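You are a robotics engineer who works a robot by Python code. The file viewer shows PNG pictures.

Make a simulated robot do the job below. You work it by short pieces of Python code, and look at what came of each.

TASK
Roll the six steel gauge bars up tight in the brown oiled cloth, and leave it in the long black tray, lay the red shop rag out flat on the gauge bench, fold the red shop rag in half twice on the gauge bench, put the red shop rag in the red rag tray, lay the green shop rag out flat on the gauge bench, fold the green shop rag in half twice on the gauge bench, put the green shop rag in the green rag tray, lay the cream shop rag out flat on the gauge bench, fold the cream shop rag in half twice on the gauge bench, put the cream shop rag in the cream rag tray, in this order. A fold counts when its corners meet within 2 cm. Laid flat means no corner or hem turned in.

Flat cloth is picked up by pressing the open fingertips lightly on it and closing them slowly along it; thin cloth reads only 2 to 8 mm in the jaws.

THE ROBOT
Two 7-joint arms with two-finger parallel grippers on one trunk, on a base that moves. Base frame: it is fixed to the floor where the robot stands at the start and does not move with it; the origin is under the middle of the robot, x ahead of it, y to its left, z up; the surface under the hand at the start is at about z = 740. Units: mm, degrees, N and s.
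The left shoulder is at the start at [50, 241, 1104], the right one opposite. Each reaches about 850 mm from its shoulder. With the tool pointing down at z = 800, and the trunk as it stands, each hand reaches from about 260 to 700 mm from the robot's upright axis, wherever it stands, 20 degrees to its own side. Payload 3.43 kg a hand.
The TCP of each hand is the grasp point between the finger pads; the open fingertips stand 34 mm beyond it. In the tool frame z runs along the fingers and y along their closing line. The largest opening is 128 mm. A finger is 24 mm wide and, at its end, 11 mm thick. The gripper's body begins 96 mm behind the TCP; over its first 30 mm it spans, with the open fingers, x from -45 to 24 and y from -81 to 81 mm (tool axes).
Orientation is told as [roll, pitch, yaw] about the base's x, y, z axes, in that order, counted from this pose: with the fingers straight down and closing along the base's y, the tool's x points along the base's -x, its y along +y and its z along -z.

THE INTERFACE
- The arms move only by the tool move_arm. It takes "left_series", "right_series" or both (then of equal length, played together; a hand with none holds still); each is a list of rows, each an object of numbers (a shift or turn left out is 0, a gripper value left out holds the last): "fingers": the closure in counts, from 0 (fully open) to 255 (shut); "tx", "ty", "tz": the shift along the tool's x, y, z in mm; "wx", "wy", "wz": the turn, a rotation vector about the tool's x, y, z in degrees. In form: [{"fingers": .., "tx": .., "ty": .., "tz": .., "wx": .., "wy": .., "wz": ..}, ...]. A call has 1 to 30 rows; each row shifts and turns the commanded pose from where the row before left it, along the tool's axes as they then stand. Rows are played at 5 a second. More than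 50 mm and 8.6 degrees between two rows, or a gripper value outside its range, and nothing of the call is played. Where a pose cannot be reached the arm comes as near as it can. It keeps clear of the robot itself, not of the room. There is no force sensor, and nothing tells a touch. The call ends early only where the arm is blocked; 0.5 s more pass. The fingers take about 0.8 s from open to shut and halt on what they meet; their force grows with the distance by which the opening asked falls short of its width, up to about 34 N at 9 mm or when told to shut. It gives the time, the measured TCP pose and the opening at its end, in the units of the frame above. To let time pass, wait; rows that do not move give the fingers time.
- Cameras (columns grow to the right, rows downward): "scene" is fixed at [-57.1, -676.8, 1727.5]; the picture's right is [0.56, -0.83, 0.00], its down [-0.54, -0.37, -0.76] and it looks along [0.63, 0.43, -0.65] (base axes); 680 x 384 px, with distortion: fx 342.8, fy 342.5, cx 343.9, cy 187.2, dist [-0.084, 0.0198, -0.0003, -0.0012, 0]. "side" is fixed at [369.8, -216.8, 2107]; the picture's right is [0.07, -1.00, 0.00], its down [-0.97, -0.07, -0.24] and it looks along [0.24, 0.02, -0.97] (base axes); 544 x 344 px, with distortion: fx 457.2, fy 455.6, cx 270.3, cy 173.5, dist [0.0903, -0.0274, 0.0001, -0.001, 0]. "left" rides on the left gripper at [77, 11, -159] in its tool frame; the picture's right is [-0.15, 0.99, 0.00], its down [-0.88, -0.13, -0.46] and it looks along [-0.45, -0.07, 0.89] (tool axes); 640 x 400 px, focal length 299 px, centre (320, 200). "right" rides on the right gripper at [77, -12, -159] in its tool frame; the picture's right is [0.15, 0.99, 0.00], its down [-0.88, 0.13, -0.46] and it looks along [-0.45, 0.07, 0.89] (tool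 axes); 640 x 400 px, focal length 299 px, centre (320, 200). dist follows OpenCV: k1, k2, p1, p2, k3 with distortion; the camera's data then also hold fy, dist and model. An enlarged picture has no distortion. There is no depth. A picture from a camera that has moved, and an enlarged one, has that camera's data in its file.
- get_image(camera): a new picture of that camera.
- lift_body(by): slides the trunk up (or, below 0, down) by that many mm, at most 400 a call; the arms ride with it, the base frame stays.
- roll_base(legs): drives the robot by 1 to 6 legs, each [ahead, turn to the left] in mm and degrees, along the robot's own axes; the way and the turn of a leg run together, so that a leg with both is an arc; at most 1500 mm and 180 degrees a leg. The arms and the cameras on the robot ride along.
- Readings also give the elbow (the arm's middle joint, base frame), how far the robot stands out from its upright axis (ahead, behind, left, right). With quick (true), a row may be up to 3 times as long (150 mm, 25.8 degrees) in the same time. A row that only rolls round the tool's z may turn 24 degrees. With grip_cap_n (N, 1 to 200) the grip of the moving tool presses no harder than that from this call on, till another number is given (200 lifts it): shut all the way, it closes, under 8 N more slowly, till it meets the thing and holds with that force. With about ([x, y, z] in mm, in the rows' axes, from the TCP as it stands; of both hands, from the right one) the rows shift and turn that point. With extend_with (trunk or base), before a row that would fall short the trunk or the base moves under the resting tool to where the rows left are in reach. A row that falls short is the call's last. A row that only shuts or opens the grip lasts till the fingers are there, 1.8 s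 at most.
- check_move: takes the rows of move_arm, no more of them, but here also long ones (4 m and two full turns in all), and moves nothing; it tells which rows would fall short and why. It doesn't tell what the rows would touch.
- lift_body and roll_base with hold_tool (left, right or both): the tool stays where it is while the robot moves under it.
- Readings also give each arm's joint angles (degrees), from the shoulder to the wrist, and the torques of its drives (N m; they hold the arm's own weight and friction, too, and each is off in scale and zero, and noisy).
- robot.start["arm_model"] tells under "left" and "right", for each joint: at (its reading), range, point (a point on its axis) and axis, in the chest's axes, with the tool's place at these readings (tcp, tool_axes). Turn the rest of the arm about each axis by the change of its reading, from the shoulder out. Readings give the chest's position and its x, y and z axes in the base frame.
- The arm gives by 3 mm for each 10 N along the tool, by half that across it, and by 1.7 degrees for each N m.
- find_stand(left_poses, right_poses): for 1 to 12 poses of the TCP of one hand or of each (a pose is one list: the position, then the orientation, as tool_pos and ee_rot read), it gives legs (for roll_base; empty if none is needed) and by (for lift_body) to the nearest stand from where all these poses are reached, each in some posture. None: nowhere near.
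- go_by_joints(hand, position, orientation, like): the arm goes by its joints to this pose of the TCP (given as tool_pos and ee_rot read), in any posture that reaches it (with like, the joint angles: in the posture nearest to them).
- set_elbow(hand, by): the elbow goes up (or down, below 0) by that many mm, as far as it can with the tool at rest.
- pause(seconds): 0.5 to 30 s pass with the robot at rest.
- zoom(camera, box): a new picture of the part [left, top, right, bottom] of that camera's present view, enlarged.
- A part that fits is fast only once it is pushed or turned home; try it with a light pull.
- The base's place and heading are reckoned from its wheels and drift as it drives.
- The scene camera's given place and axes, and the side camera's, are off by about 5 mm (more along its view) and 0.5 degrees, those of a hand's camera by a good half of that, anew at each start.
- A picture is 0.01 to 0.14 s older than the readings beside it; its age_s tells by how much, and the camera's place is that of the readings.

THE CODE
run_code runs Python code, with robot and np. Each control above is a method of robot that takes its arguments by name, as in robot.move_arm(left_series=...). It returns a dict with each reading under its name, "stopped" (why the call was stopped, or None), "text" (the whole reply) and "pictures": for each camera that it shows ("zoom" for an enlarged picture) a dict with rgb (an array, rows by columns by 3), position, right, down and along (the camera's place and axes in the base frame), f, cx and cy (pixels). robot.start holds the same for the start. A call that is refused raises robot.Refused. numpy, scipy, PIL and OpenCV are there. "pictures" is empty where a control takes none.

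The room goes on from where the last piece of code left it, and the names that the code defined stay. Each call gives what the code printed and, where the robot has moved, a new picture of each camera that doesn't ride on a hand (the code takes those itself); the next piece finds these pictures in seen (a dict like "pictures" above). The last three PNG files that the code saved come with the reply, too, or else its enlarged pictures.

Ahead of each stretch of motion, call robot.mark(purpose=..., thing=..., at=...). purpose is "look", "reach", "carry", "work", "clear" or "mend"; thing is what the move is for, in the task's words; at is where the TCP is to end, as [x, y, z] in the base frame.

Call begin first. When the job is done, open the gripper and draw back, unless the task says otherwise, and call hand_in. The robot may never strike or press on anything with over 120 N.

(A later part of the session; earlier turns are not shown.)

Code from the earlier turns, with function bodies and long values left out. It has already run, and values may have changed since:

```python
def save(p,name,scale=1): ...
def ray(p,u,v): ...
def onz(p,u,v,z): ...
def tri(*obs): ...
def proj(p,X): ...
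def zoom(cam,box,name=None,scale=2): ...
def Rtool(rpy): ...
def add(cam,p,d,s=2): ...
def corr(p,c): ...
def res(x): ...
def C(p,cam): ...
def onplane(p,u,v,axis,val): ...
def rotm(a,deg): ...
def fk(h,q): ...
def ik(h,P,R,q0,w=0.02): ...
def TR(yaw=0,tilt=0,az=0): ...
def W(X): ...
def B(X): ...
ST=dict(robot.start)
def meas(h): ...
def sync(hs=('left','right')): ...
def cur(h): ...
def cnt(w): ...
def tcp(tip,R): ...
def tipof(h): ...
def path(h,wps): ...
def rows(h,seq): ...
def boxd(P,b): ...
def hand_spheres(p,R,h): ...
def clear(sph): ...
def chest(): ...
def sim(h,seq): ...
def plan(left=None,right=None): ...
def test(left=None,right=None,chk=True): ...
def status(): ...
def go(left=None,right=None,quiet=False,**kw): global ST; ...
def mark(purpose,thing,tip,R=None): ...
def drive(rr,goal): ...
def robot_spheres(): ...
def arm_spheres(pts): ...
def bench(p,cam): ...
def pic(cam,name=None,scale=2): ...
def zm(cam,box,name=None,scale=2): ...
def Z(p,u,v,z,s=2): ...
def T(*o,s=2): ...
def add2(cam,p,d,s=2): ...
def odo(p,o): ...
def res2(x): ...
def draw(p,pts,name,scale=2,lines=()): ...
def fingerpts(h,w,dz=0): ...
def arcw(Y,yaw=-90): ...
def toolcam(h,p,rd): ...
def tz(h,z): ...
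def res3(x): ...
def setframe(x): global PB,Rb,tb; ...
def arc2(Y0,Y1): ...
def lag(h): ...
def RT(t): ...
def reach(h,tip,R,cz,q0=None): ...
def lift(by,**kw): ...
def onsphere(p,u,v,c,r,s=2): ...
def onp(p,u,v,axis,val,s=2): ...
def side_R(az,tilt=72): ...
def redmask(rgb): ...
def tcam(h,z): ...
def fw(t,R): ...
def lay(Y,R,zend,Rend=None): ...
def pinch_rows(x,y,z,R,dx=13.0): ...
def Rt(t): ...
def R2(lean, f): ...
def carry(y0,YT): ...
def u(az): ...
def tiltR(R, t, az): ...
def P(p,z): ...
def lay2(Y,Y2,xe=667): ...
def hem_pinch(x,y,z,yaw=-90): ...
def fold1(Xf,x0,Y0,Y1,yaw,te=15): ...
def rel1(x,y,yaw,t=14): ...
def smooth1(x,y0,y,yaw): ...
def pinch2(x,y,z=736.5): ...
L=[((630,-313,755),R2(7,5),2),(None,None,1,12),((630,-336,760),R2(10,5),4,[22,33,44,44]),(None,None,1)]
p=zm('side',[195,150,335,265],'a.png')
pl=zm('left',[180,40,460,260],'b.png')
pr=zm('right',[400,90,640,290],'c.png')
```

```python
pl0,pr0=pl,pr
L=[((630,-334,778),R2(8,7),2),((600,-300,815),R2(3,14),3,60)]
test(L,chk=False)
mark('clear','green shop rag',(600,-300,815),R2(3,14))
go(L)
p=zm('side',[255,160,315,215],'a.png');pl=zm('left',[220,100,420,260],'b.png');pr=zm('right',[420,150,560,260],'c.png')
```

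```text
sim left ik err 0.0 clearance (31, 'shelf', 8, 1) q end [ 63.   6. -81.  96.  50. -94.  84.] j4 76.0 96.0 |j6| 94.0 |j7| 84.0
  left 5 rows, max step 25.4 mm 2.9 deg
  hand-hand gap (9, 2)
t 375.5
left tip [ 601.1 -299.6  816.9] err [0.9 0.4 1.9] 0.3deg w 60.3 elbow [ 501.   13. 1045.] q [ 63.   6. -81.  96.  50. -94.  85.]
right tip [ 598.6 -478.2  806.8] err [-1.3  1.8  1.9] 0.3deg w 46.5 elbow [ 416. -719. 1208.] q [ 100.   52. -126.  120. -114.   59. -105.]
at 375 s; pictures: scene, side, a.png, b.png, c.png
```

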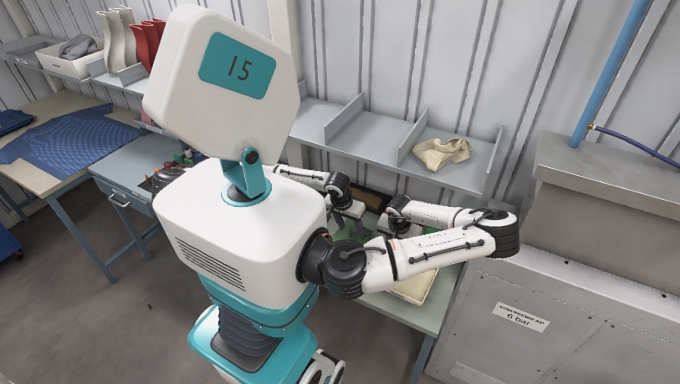

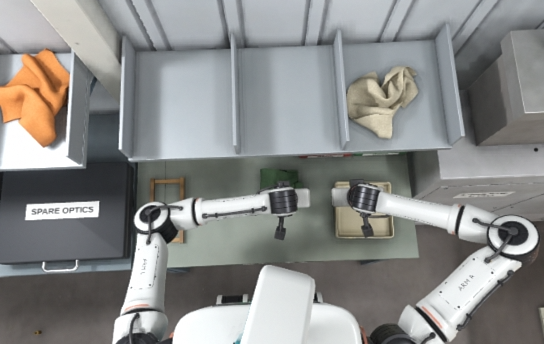

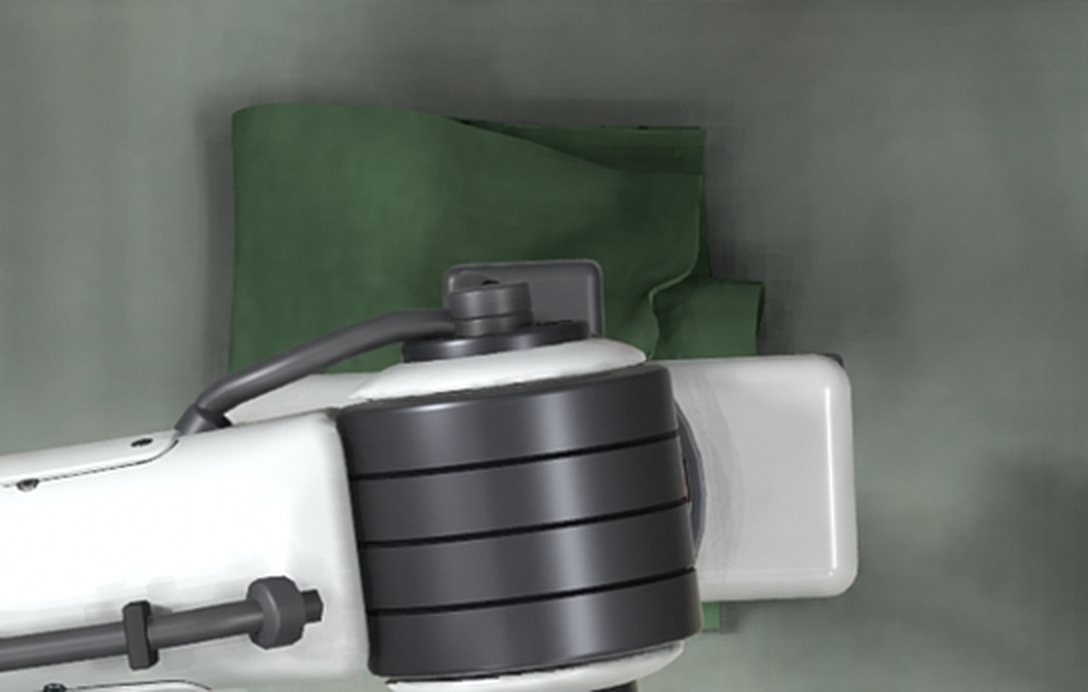

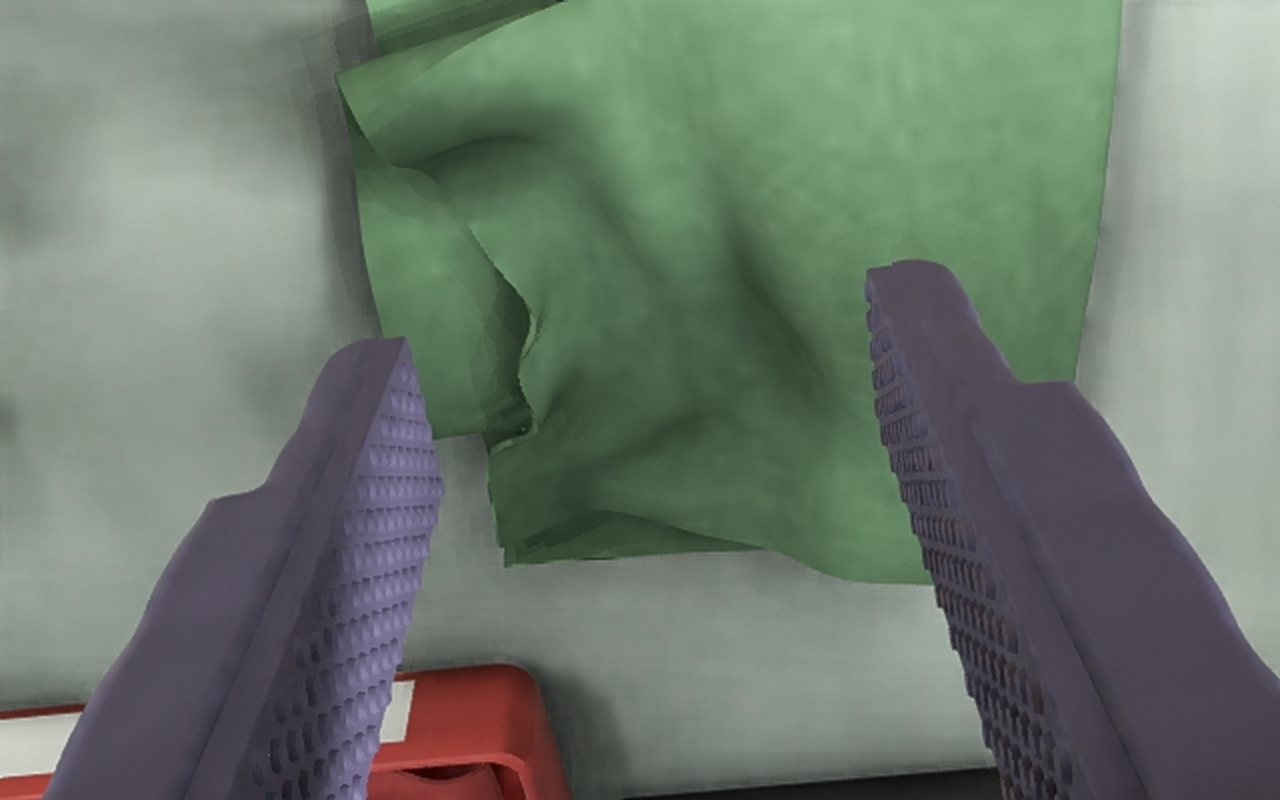

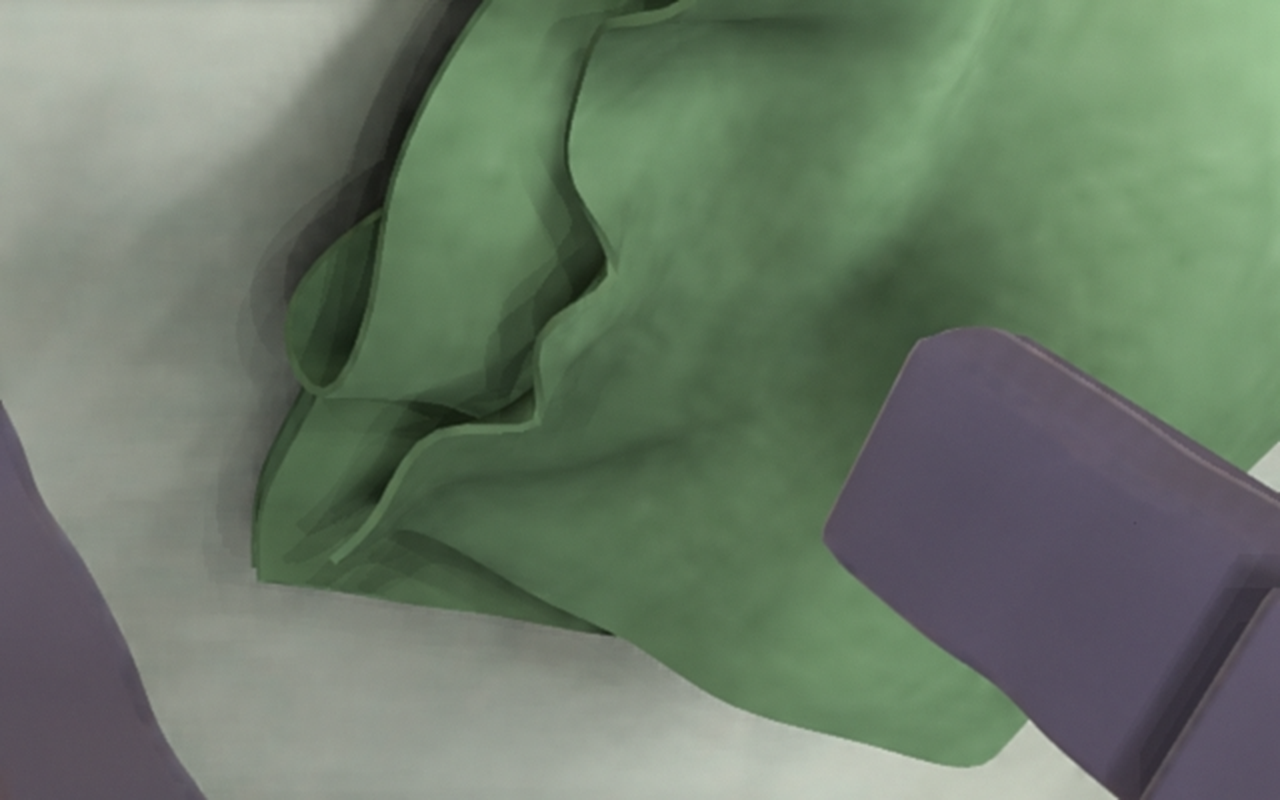

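```python
pr2=zm('right',[440,100,600,240],'a.png');pl2=zm('left',[240,70,400,230],'b.png');sc=zm('scene',[330,215,380,255],'c.png')
print('4th corner',T((p,700,175),(pr,333,558)),T((pl,500,545),(pr,333,558)))
print('2nd corner',T((p,706,130),(pr,259,580)),T((pl,504,566),(pr,259,580)))
print('loop apex',T((p,762,283),(pr,322,395)))
print('4th kink',T((p,650,295),(pr,538,424)),T((pl,535,430),(pr,538,424)))
print('4th kink2',T((pl,533,320),(pr,610,268)))
```

```text
4th corner (array([ 676.8, -343.2,  764.7]), array([0.4, 0.4])) (array([ 677.4, -342.4,  763.9]), array([0.2, 0.2]))
2nd corner (array([ 690.2, -345.9,  756.6]), array([0.3, 0.3])) (array([ 690.7, -345.2,  755.9]), array([0.1, 0.1]))
loop apex (array([ 649.1, -356.8,  764.8]), array([0.6, 0.6]))
4th kink (array([ 647. , -329.7,  767.1]), array([0.1, 0.1])) (array([ 647.7, -328.8,  766.1]), array([0.1, 0.1]))
4th kink2 (array([ 628.8, -325.8,  757.7]), array([0.3, 0.3]))
at 375 s; pictures: a.png, b.png, c.png
```

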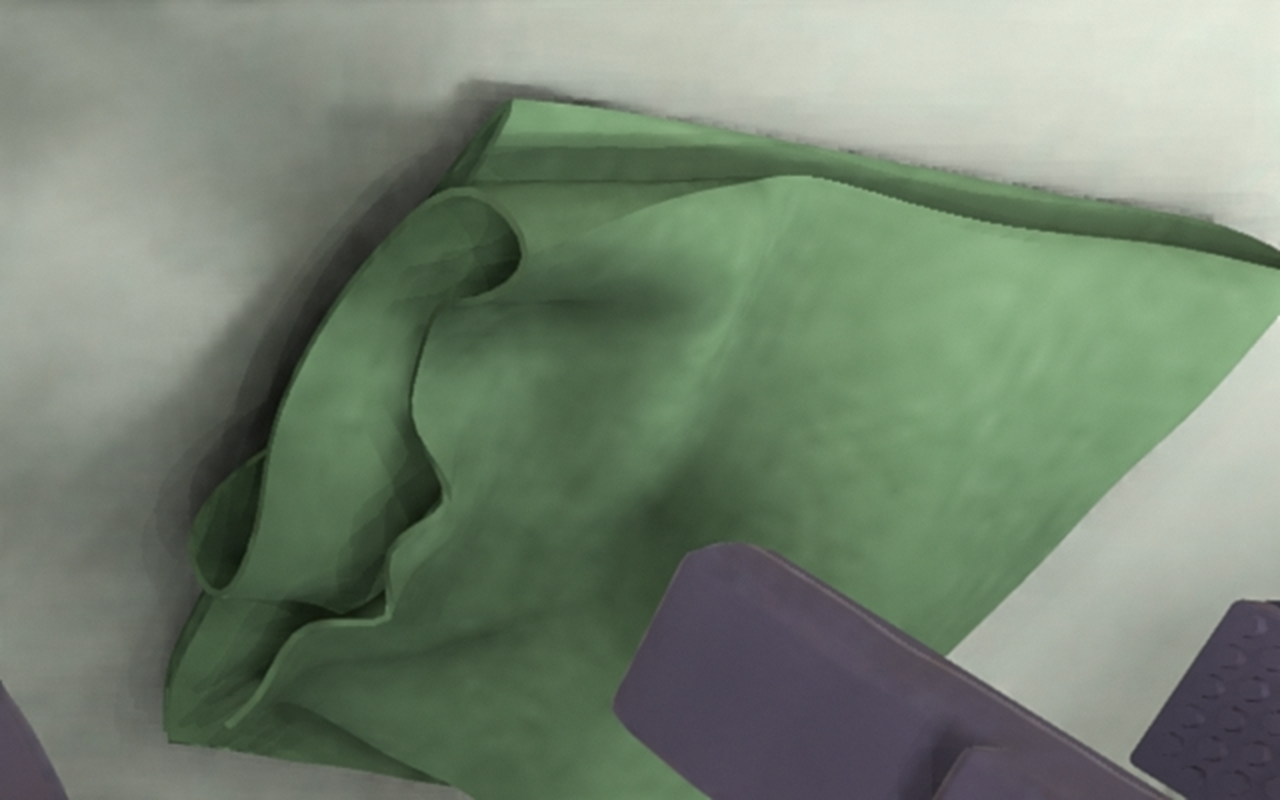

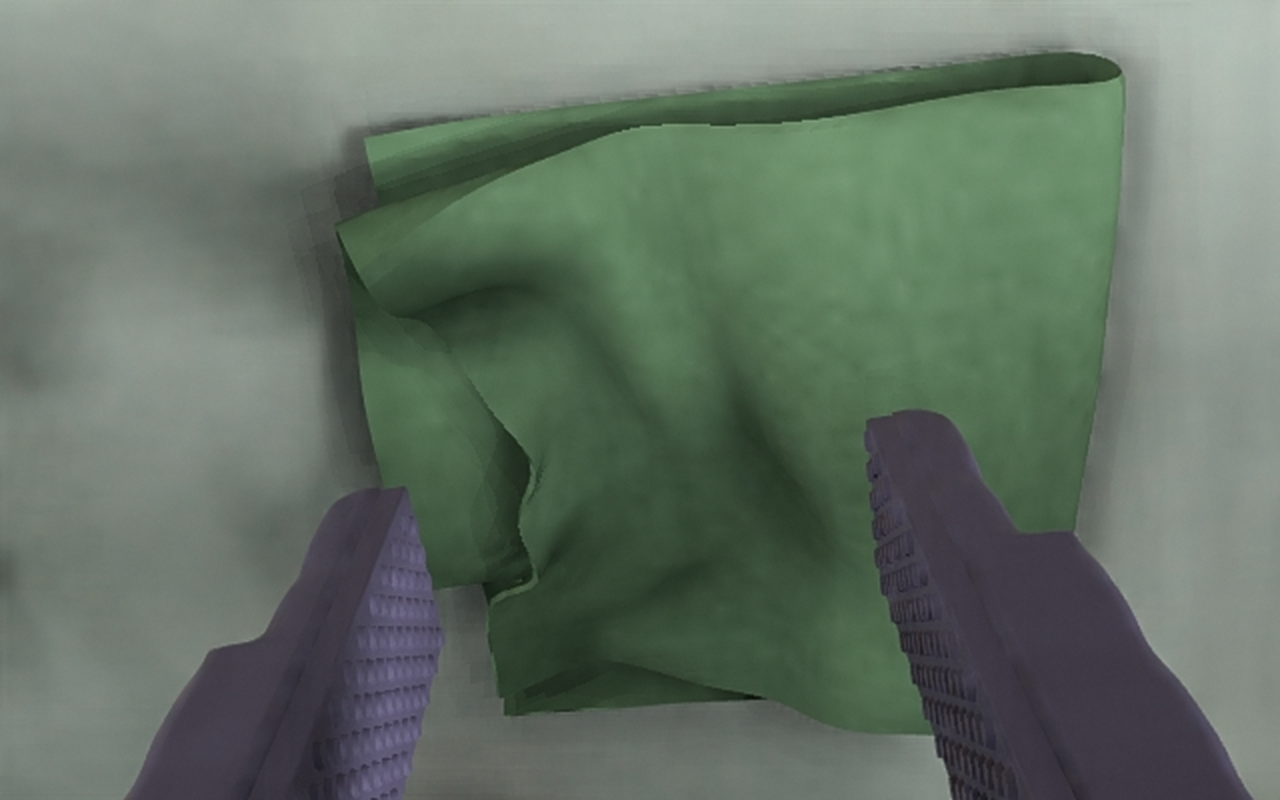

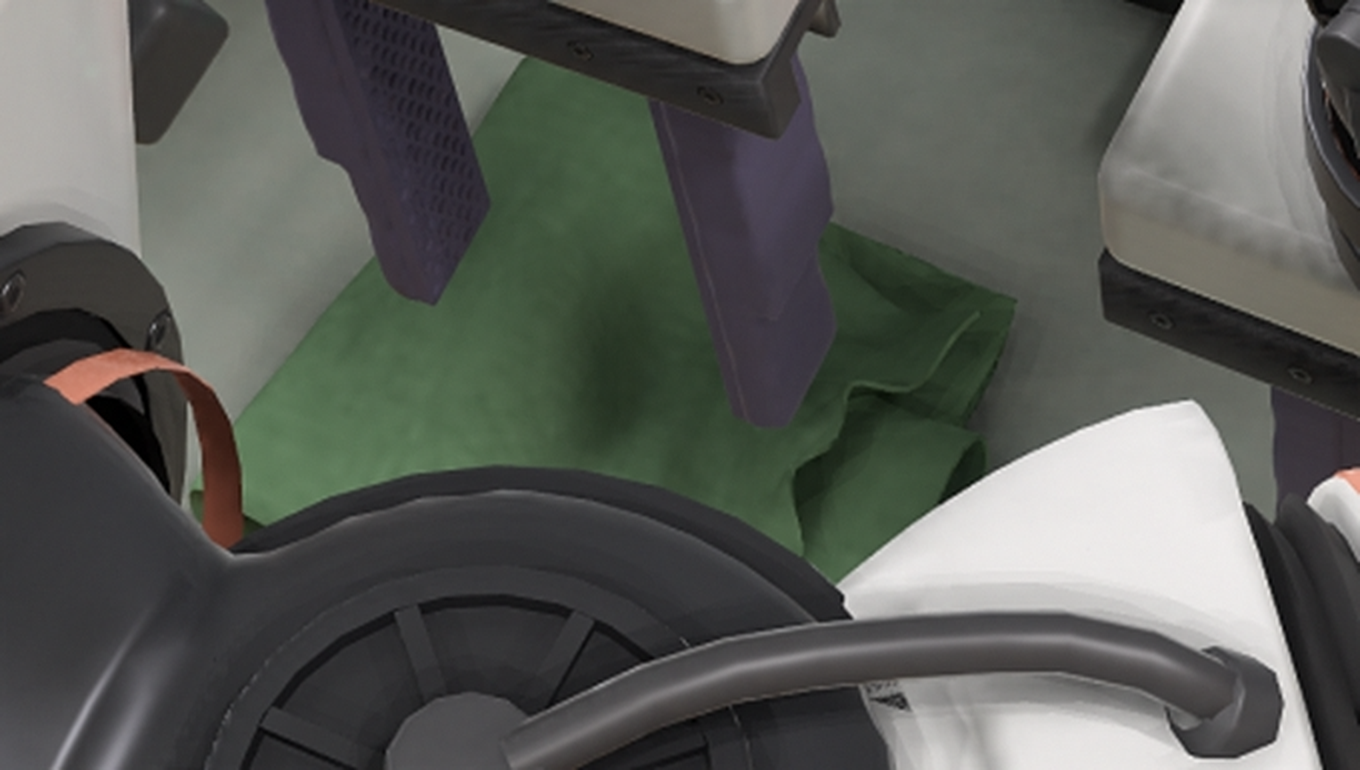

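```python
def curve3(pa,ptsa,pb,ptsb):
    # for each point in picture a, find best match on polyline in picture b
    Q=np.array(ptsb,float);Q=np.vstack([np.linspace(Q[i],Q[i+1],25) for i in range(len(Q)-1)])
    for a_ in ptsa:
        best=min(((T((pa,*a_),(pb,*q))) for q in Q),key=lambda r:r[1].max())
        print(a_,best[0].round(1),best[1].round(1))
curve3(pr2,[(440,195),(400,228),(355,280),(315,335),(283,405),(265,470),(255,530),(235,588)],pl0,[(530,214),(540,290),(543,380),(552,470),(562,586)])
print('flap');
for px in((262,452),(220,480),(195,520),(192,550)): print(px,Z(pr2,*px,743),Z(pr2,*px,748),onp(pr2,*px,1,-356))
print('tube top',T((pr2,522,250),(pl2,362,280)))
```

```text
(440, 195) [ 581.8 -348.5  751.4] [0. 0.]
(400, 228) [ 589.1 -349.8  748.7] [0.1 0.1]
(355, 280) [ 598.8 -351.5  747.6] [0. 0.]
(315, 335) [ 608.8 -353.3  748. ] [0.1 0.1]
(283, 405) [ 620.3 -354.   750.7] [0.1 0.1]
(265, 470) [ 629.7 -354.   755. ] [0.1 0.1]
(255, 530) [ 637.8 -353.7  760.2] [0.1 0.1]
(235, 588) [ 647.1 -354.   763.7] [0.2 0.2]
flap
(262, 452) [ 634.5 -348.6  743. ] [ 631.2 -351.7  748. ] [ 626.5 -356.   755. ]
(220, 480) [ 641.2 -353.   743. ] [ 637.7 -356.   748. ] [ 637.7 -356.   748. ]
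(195, 520) [ 650.1 -353.7  743. ] [ 646.4 -356.6  748. ] [ 647.1 -356.   747. ]
(192, 550) [ 656.5 -351.5  743. ] [ 652.7 -354.5  748. ] [ 650.8 -356.   750.5]
tube top (array([ 582.2, -343.2,  766.8]), array([1.1, 1.1]))
at 375 s; pictures: none, as the robot has not moved
```

```python
def shov(E,lean,w,f=0):
    R=R2(-lean,f);c=R[:,1]*np.sign(R[2,1]);return (np.array(E,float)+c*w/2,R)
L=[((590,-230,815),R2(8,14),3),((585,-165,810),R2(14,12),3,44)]
Rr=[((604,-455,815),R2(-8,11),3),(*shov((612,-395,785),25,70,3),4,70),(*shov((613,-366,752),35,70),4)]
test(L,Rr)
```

```text
sim left ik err 0.0 clearance (65, 'shelf', 8, 0) q end [ 56.  40. -74. 119.  56. -79.  73.] j4 101.0 119.0 |j6| 93.0 |j7| 84.0
 sim right ik err 0.0 clearance (27, 'shelf', 8, 5) q end [  78.   46. -109.   96.  -69.   40. -148.] j4 96.0 119.0 |j6| 57.0 |j7| 148.0
  left 11 rows, max step 27.4 mm 2.1 deg
  right 11 rows, max step 25.7 mm 4.7 deg
  hand-hand gap (47, 0)
   every row is in reach
at 375 s; pictures: scene, side
```

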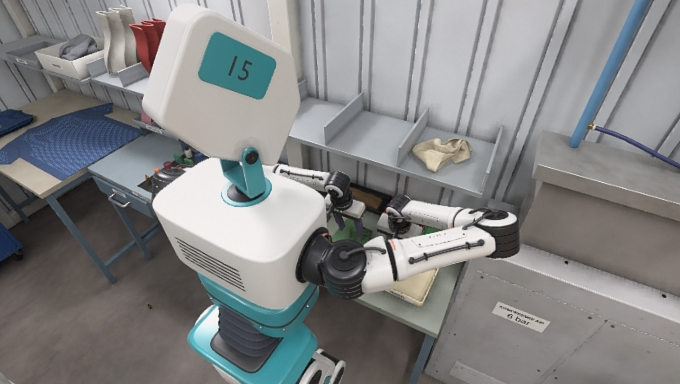

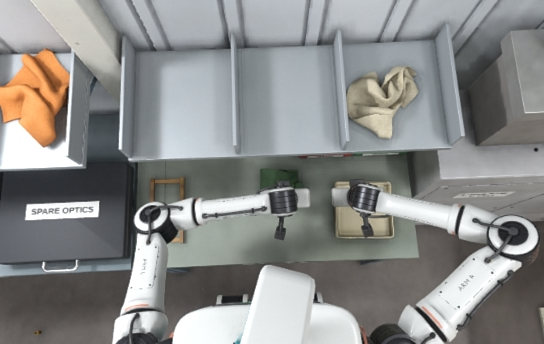

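```python
print([j['range'] for j in robot.start['arm_model']['right']['joints']] if 'joints' in robot.start['arm_model']['right'] else robot.start['arm_model']['right'])
SW=[(*shov((613,-348,746),35,70),2),(*shov((613,-345,755),42,70),2),(*shov((618,-330,756),52,70),3),(*shov((682,-326,760),52,70),6),(*shov((682,-324,758),45,4),4)]
test(L,Rr+SW)
```

```text
{'at': [88.72, 60.3, -63.7, 88.95, -91.2, 115.16, -151.77], 'range': [[-66.0, 170.0], [-23.0, 147.0], [-147.0, 147.0], [2.0, 144.0], [-164.0, 164.0], [-115.0, 115.0], [-172.0, 172.0]], 'point': [[50.0, -176.8, 0.0], [50.0, -241.2, 0.0], [96.1, -321.9, -1.0], [219.3, -501.6, 5.1], [305.5, -478.0, 45.5], [468.2, -390.6, 132.3], [468.2, -390.6, 77.3]], 'axis': [[0.0, -1.0, 0.0], [-0.0224, 0.0, -0.9997], [0.4953, -0.8687, -0.0111], [-0.3647, -0.2195, 0.9049], [0.7974, 0.4281, 0.4252], [-0.473, 0.8811, 0.0], [0.0001, 0.0, -1.0]], 'slides': [False, False, False, False, False, False, False], 'tcp': [468.2, -390.6, -103.7], 'tool_axes': [[-1.0, -0.0001, -0.0001], [-0.0001, 1.0, 0.0], [0.0001, 0.0, -1.0]]}
 sim left ik err 0.0 clearance (65, 'shelf', 8, 0) q end [ 56.  40. -74. 119.  56. -79.  73.] j4 101.0 119.0 |j6| 93.0 |j7| 84.0
 sim right ik err 0.0 clearance (27, 'shelf', 8, 5) q end [  57.   37.  -79.   71.  -65.   55. -168.] j4 70.0 119.0 |j6| 57.0 |j7| 172.0
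  left 28 rows, max step 27.4 mm 2.1 deg
  right 28 rows, max step 25.7 mm 4.7 deg
  hand-hand gap (47, 0)
   every row is in reach
at 375 s; pictures: scene, side
```

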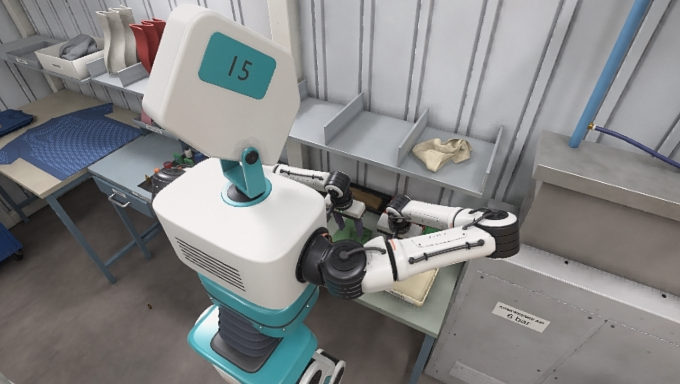

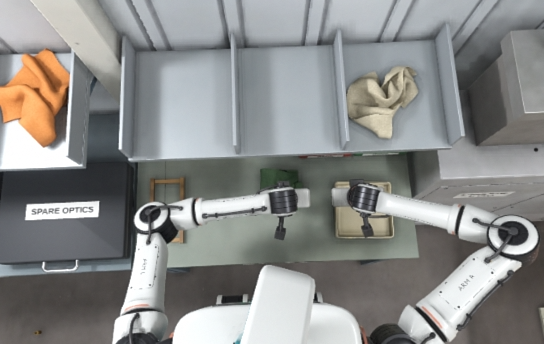

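```python
mark('mend','green shop rag',(613,-337,772),R2(-35,0))
r=robot.set_elbow(hand='right',by=-150);ST.update(r);status()
test(L,Rr+SW)
```

```text
left tip [ 600.1 -299.5  816.2] err [0.  0.4 1.2] 0.2deg w 60.3 elbow [ 499.   11. 1042.] q [ 63.   6. -81.  96.  50. -94.  85.]
right tip [ 598.5 -478.2  807.2] err [-1.4  1.7  2.3] 0.3deg w 46.5 elbow [ 364. -723. 1056.] q [  47.   55.  -62.  120. -126.   87. -122.]
 sim left ik err 0.0 clearance (65, 'shelf', 8, 0) q end [ 56.  40. -75. 119.  57. -79.  73.] j4 101.0 119.0 |j6| 93.0 |j7| 84.0
 sim right ik err 0.0 clearance (27, 'shelf', 8, 5) q end [  42.   31.  -50.   71.  -87.   68. -164.] j4 70.0 119.0 |j6| 85.0 |j7| 167.0
  left 28 rows, max step 27.4 mm 2.1 deg
  right 28 rows, max step 25.7 mm 4.7 deg
  hand-hand gap (47, 0)
   every row is in reach
at 377 s; pictures: scene, side
```

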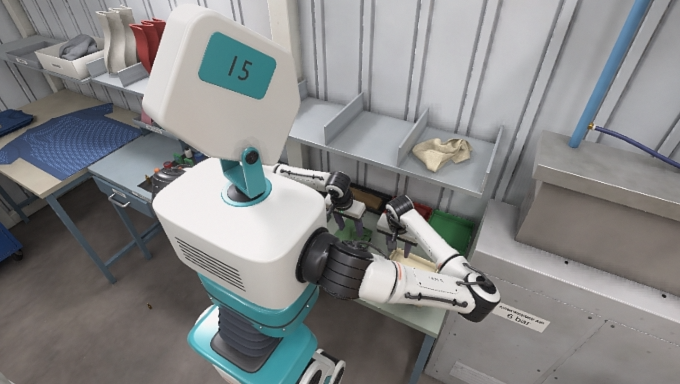

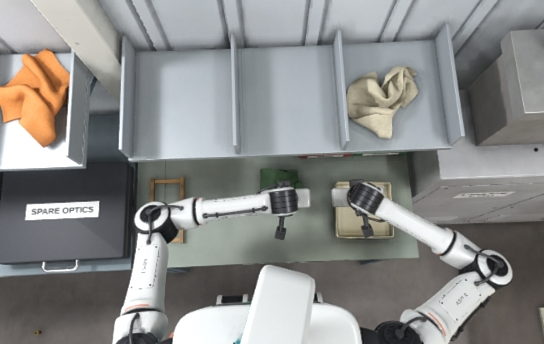

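```python
go(L,Rr)
p=zm('side',[255,160,315,215],'a.png');pl=pic('left','b.png');pr=zm('right',[200,60,440,260],'c.png')
```

```text
t 380.0
left tip [ 584.4 -165.3  811. ] err [-0.7 -0.7  1.1] 0.7deg w 44.3 elbow [ 434.  184. 1045.] q [ 56.  39. -74. 119.  56. -80.  74.]
right tip [ 614.  -336.5  773.4] err [1.  0.7 1.2] 0.4deg w 69.6 elbow [ 379. -678. 1002.] q [  39.   42.  -54.   96.  -98.   68. -144.]
at 380 s; pictures: scene, side, a.png, b.png, c.png
```

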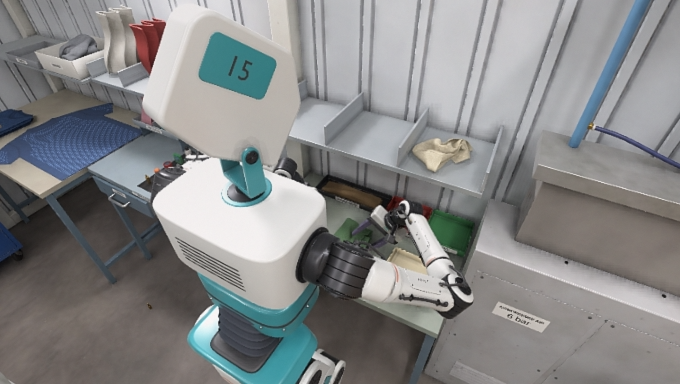

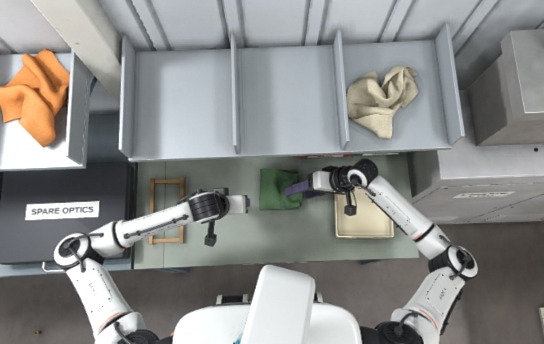

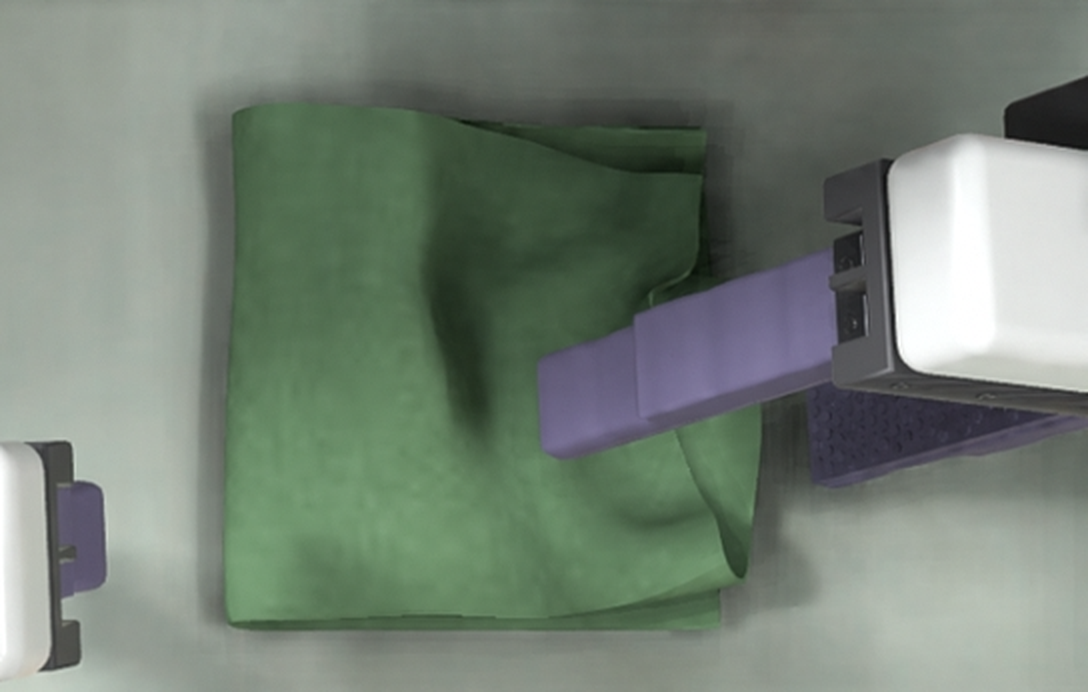

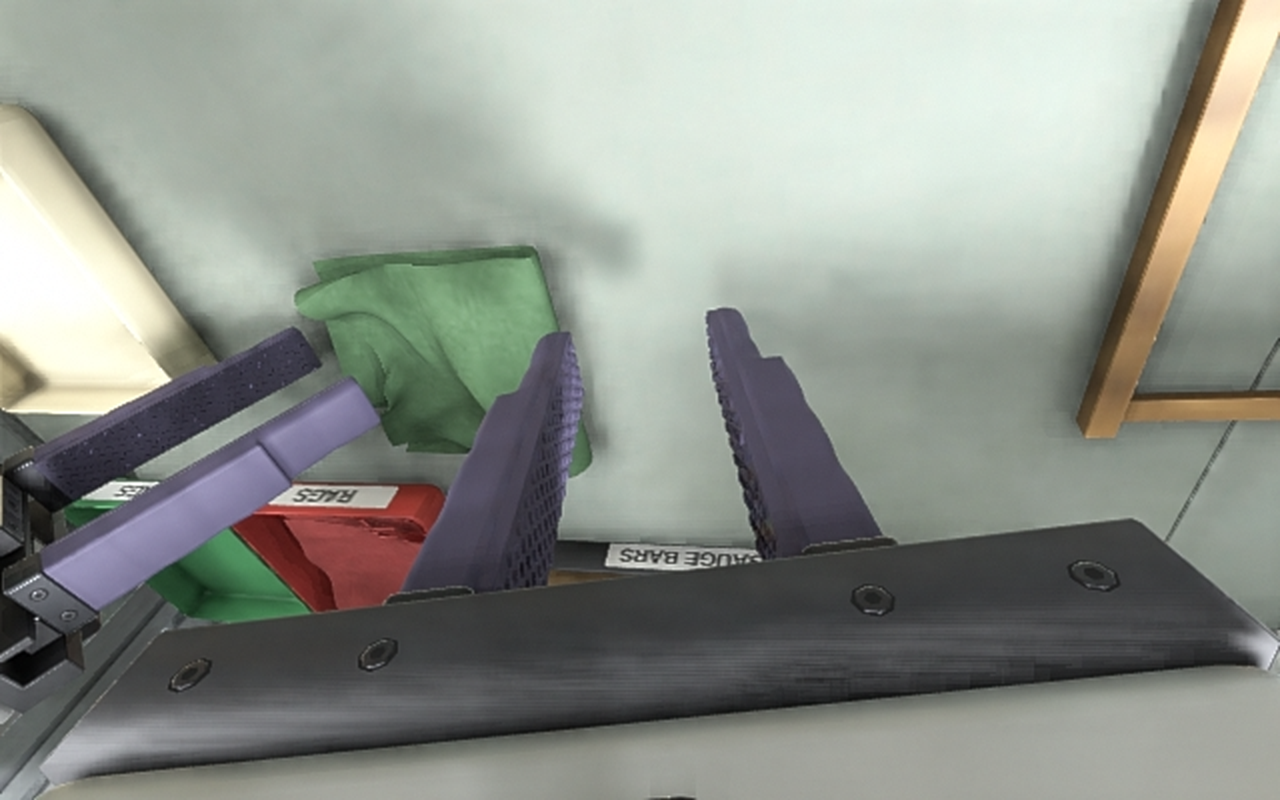

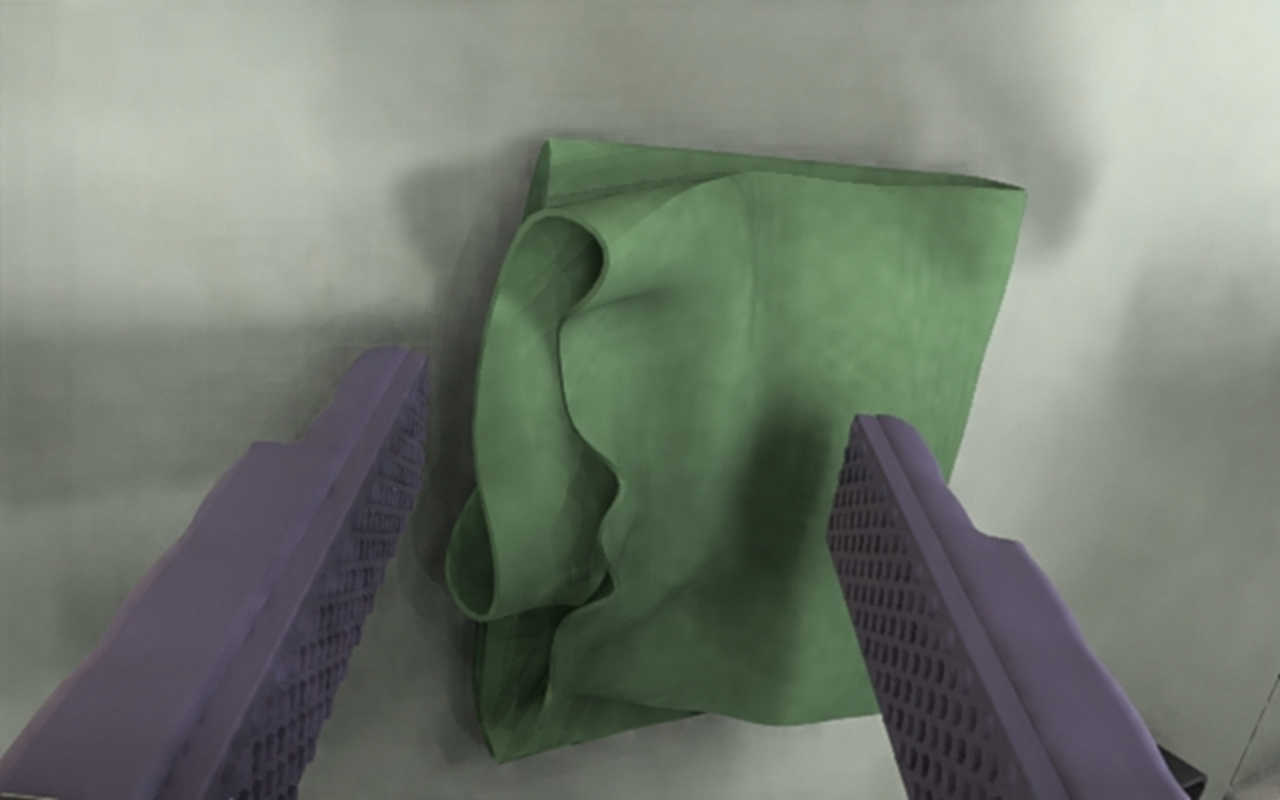

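```python
go(None,[(*shov((615,-362,743.8),35,70),2),(*shov((615,-347.5,743.8),35,70),3),(*shov((615,-345,753),42,70),3)])
pl=zm('left',[100,100,260,260],'b.png');pr=zm('right',[200,60,440,260],'c.png')
```

```text
t 381.9
left tip [ 584.4 -165.3  811.1] err [-0.7 -0.7  1.2] 0.7deg w 44.3 elbow [ 434.  184. 1045.] q [ 56.  39. -74. 119.  56. -80.  74.]
right tip [ 614.8 -317.1  777.2] err [-0.3  1.8  0.7] 0.4deg w 69.6 elbow [ 369. -671.  992.] q [  36.   41.  -51.   94.  -92.   65. -149.]
at 382 s; pictures: scene, side, b.png, c.png
```

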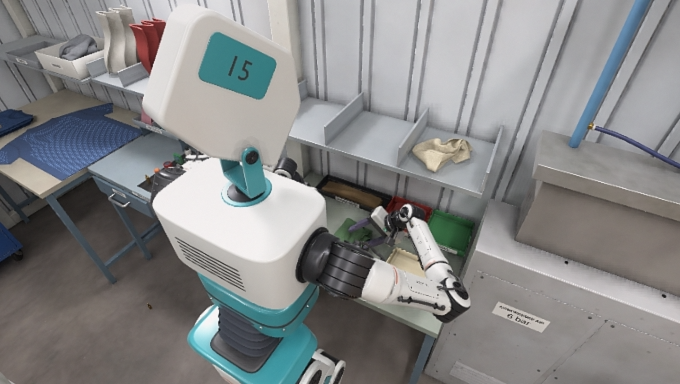

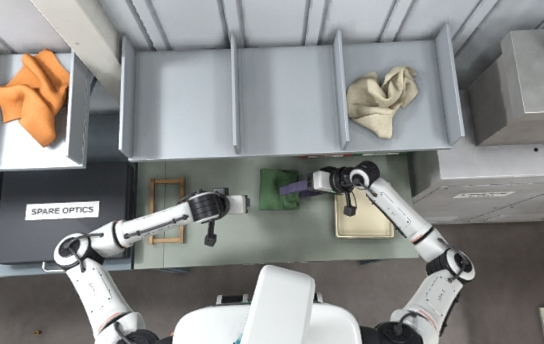

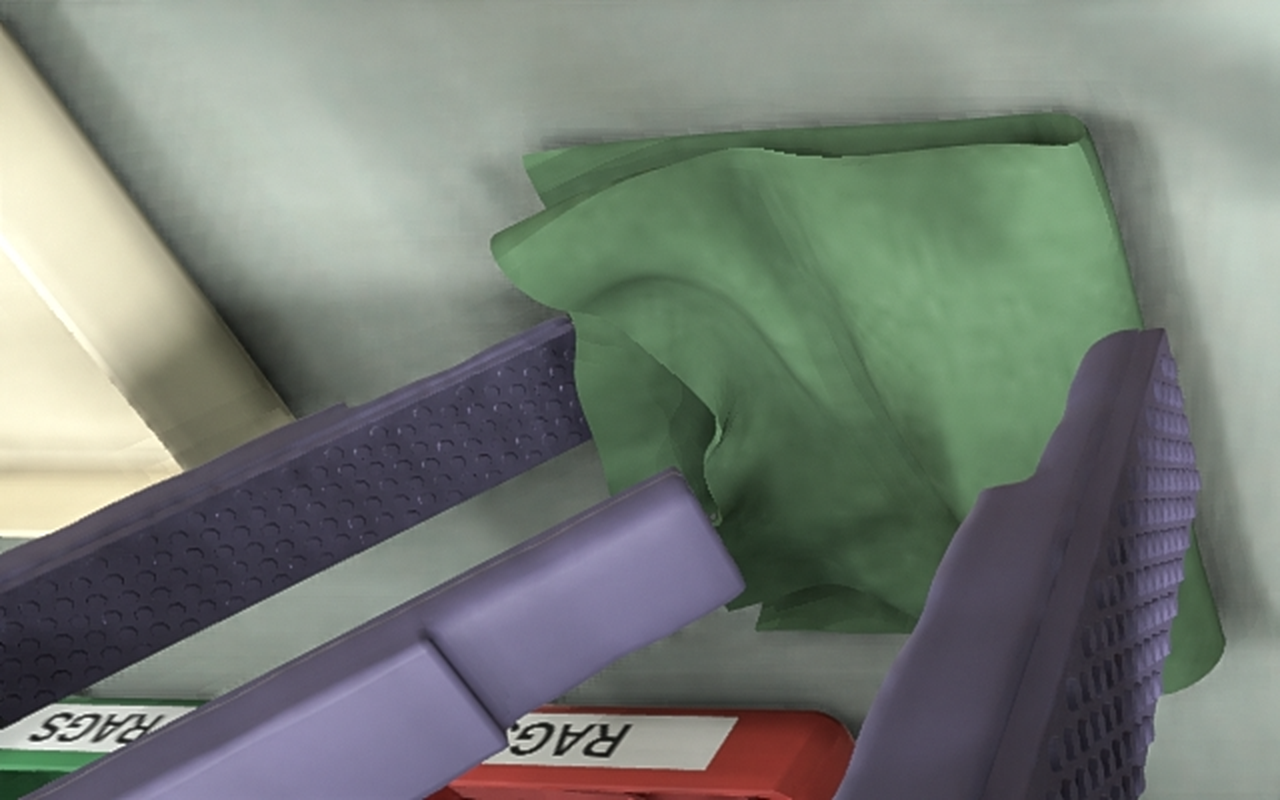

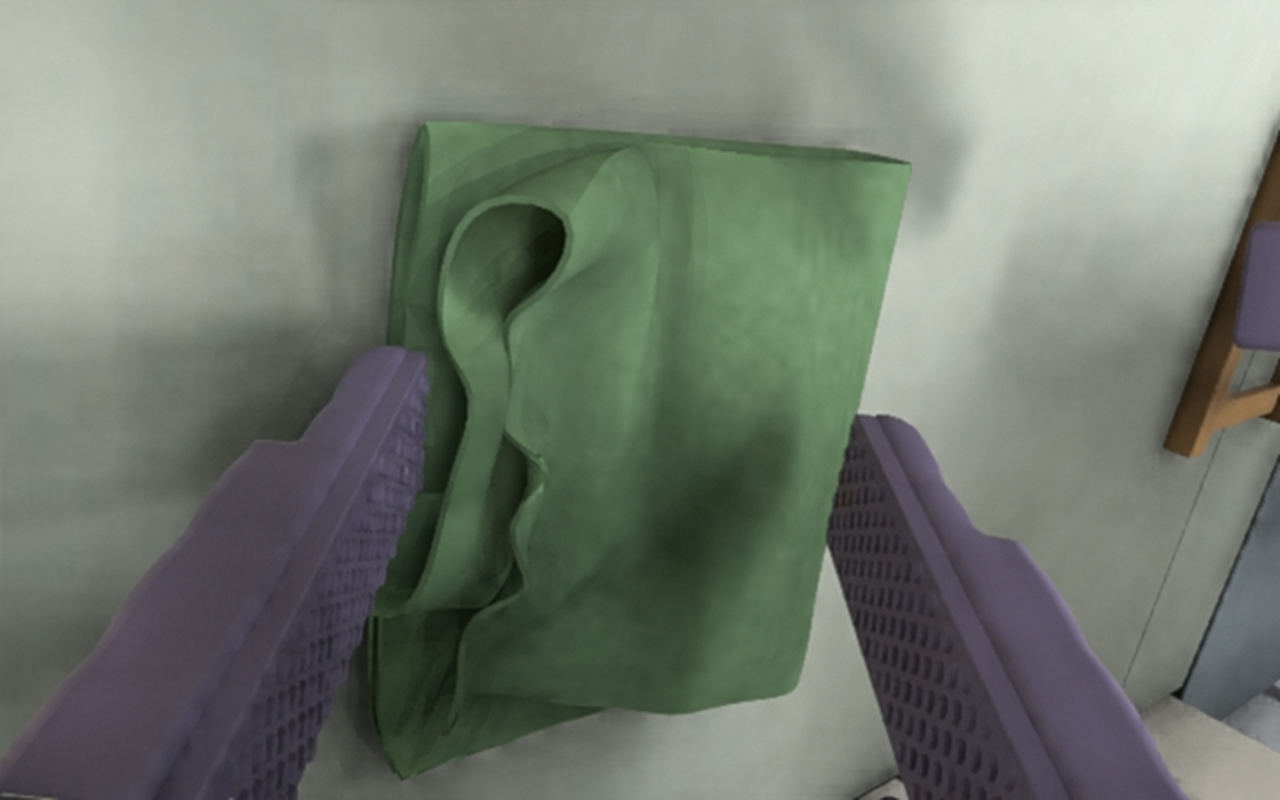

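```python
go(None,[(*shov((619,-331,755),50,70),3),(*shov((655,-328,756),50,70),5)])
p=zm('side',[255,160,315,215],'a.png');pl=zm('left',[100,100,260,260],'b.png');pr=zm('right',[200,60,440,260],'c.png')
```

```text
t 383.8
left tip [ 584.4 -165.3  811. ] err [-0.7 -0.7  1.1] 0.7deg w 44.3 elbow [ 434.  184. 1045.] q [ 56.  39. -74. 119.  56. -80.  74.]
right tip [ 655.1 -304.7  782.8] err [ 0.2  0.8 -0. ] 0.4deg w 69.6 elbow [ 389. -648.  983.] q [  38.   35.  -48.   80.  -84.   66. -161.]
at 384 s; pictures: scene, side, a.png, b.png, c.png
```

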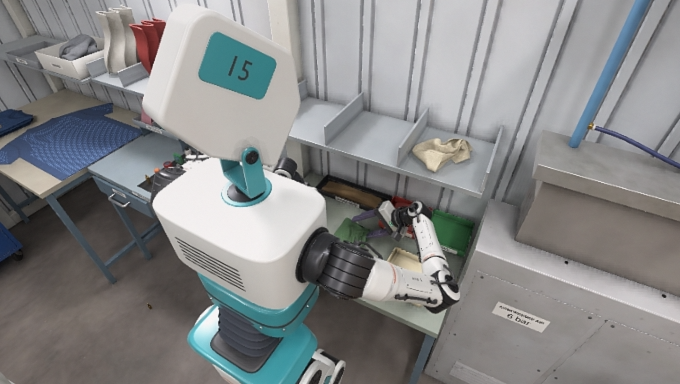

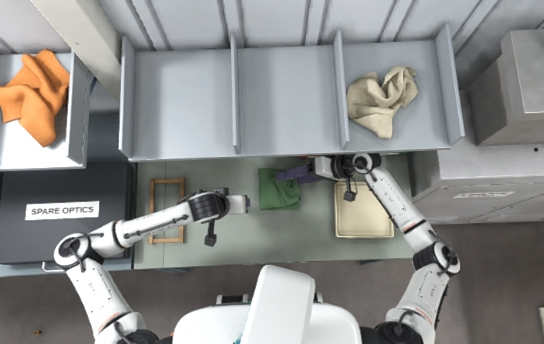

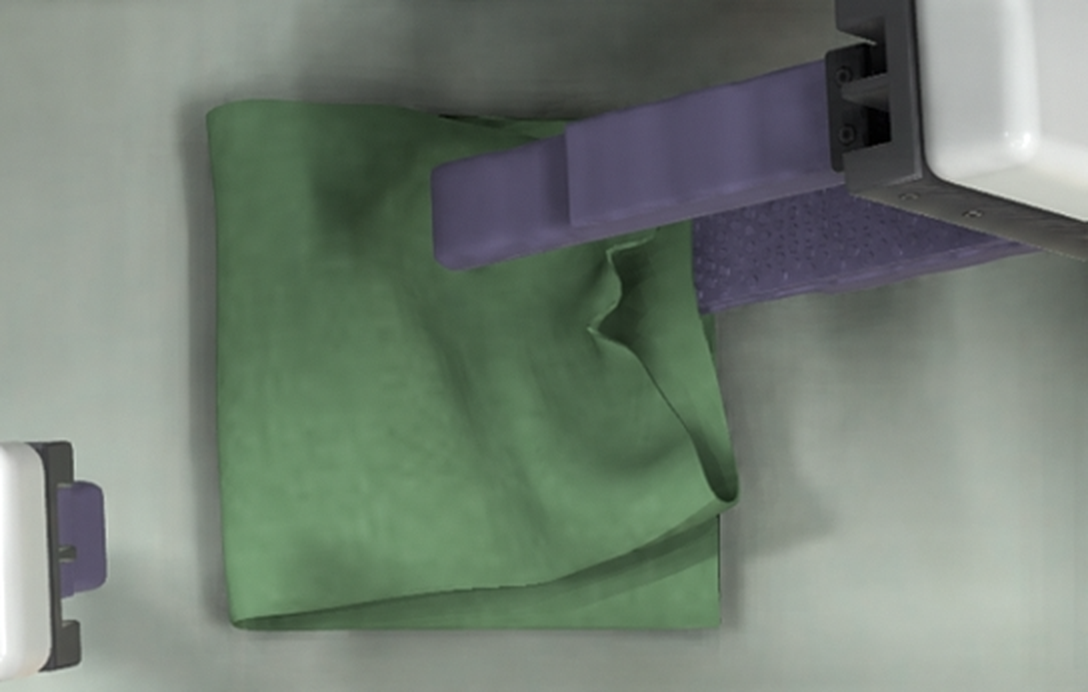

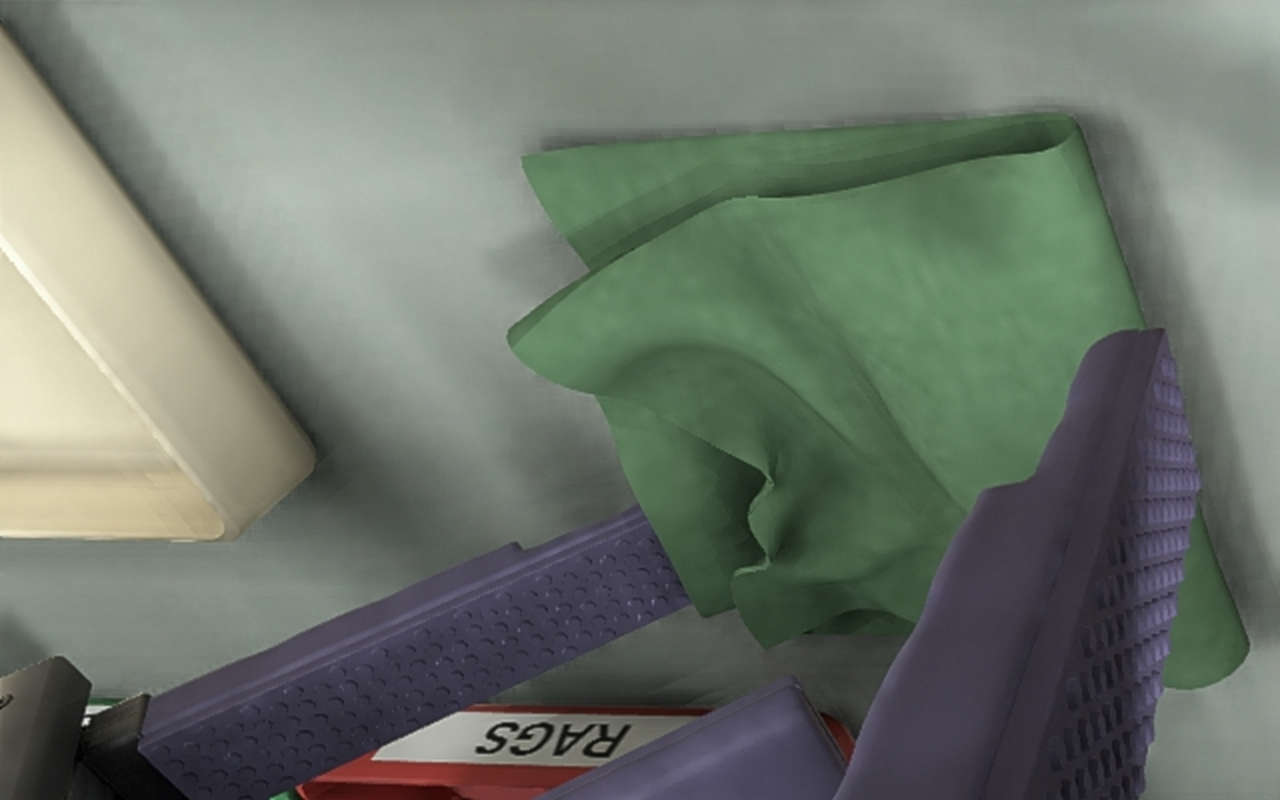

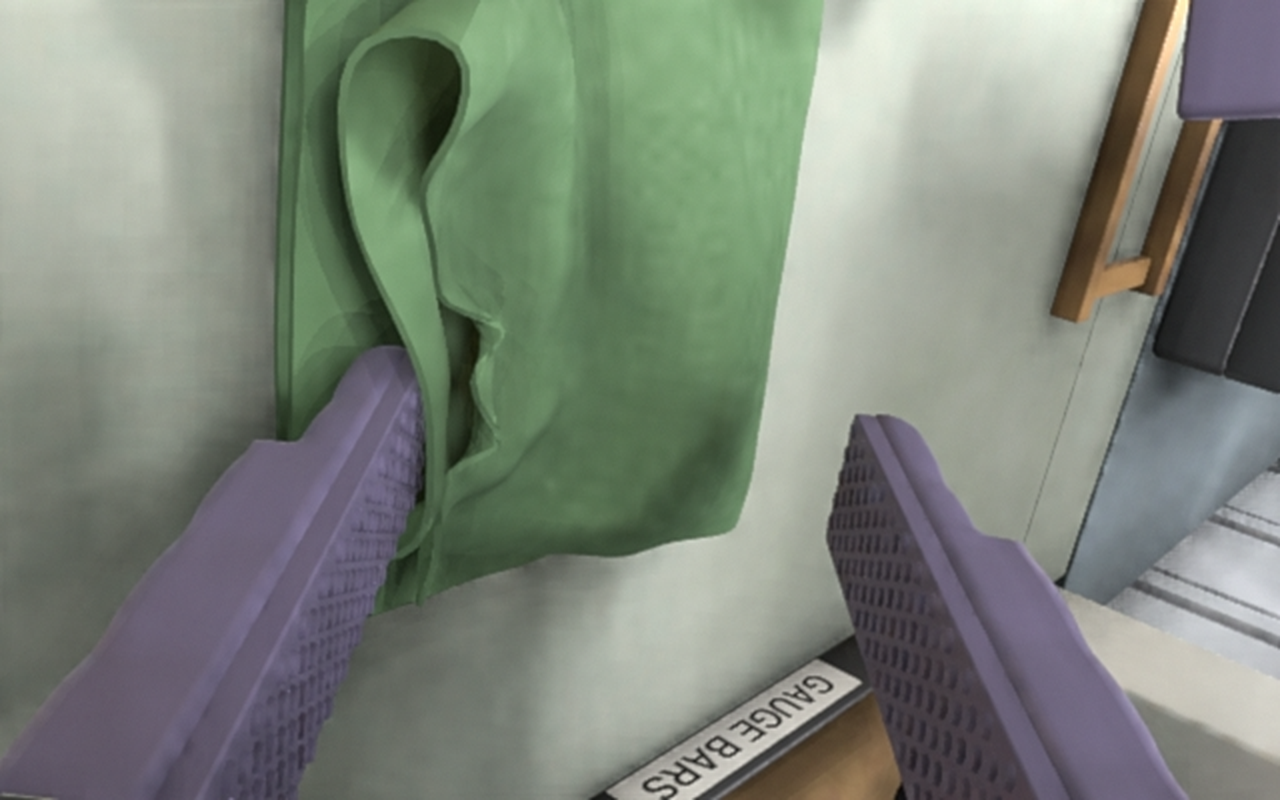

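```python
sc=zm('scene',[335,215,385,255],'a.png');pr=zm('right',[240,140,340,240],'b.png');pl=zm('left',[160,190,240,250],'c.png')
```

```text
at 384 s; pictures: a.png, b.png, c.png
```

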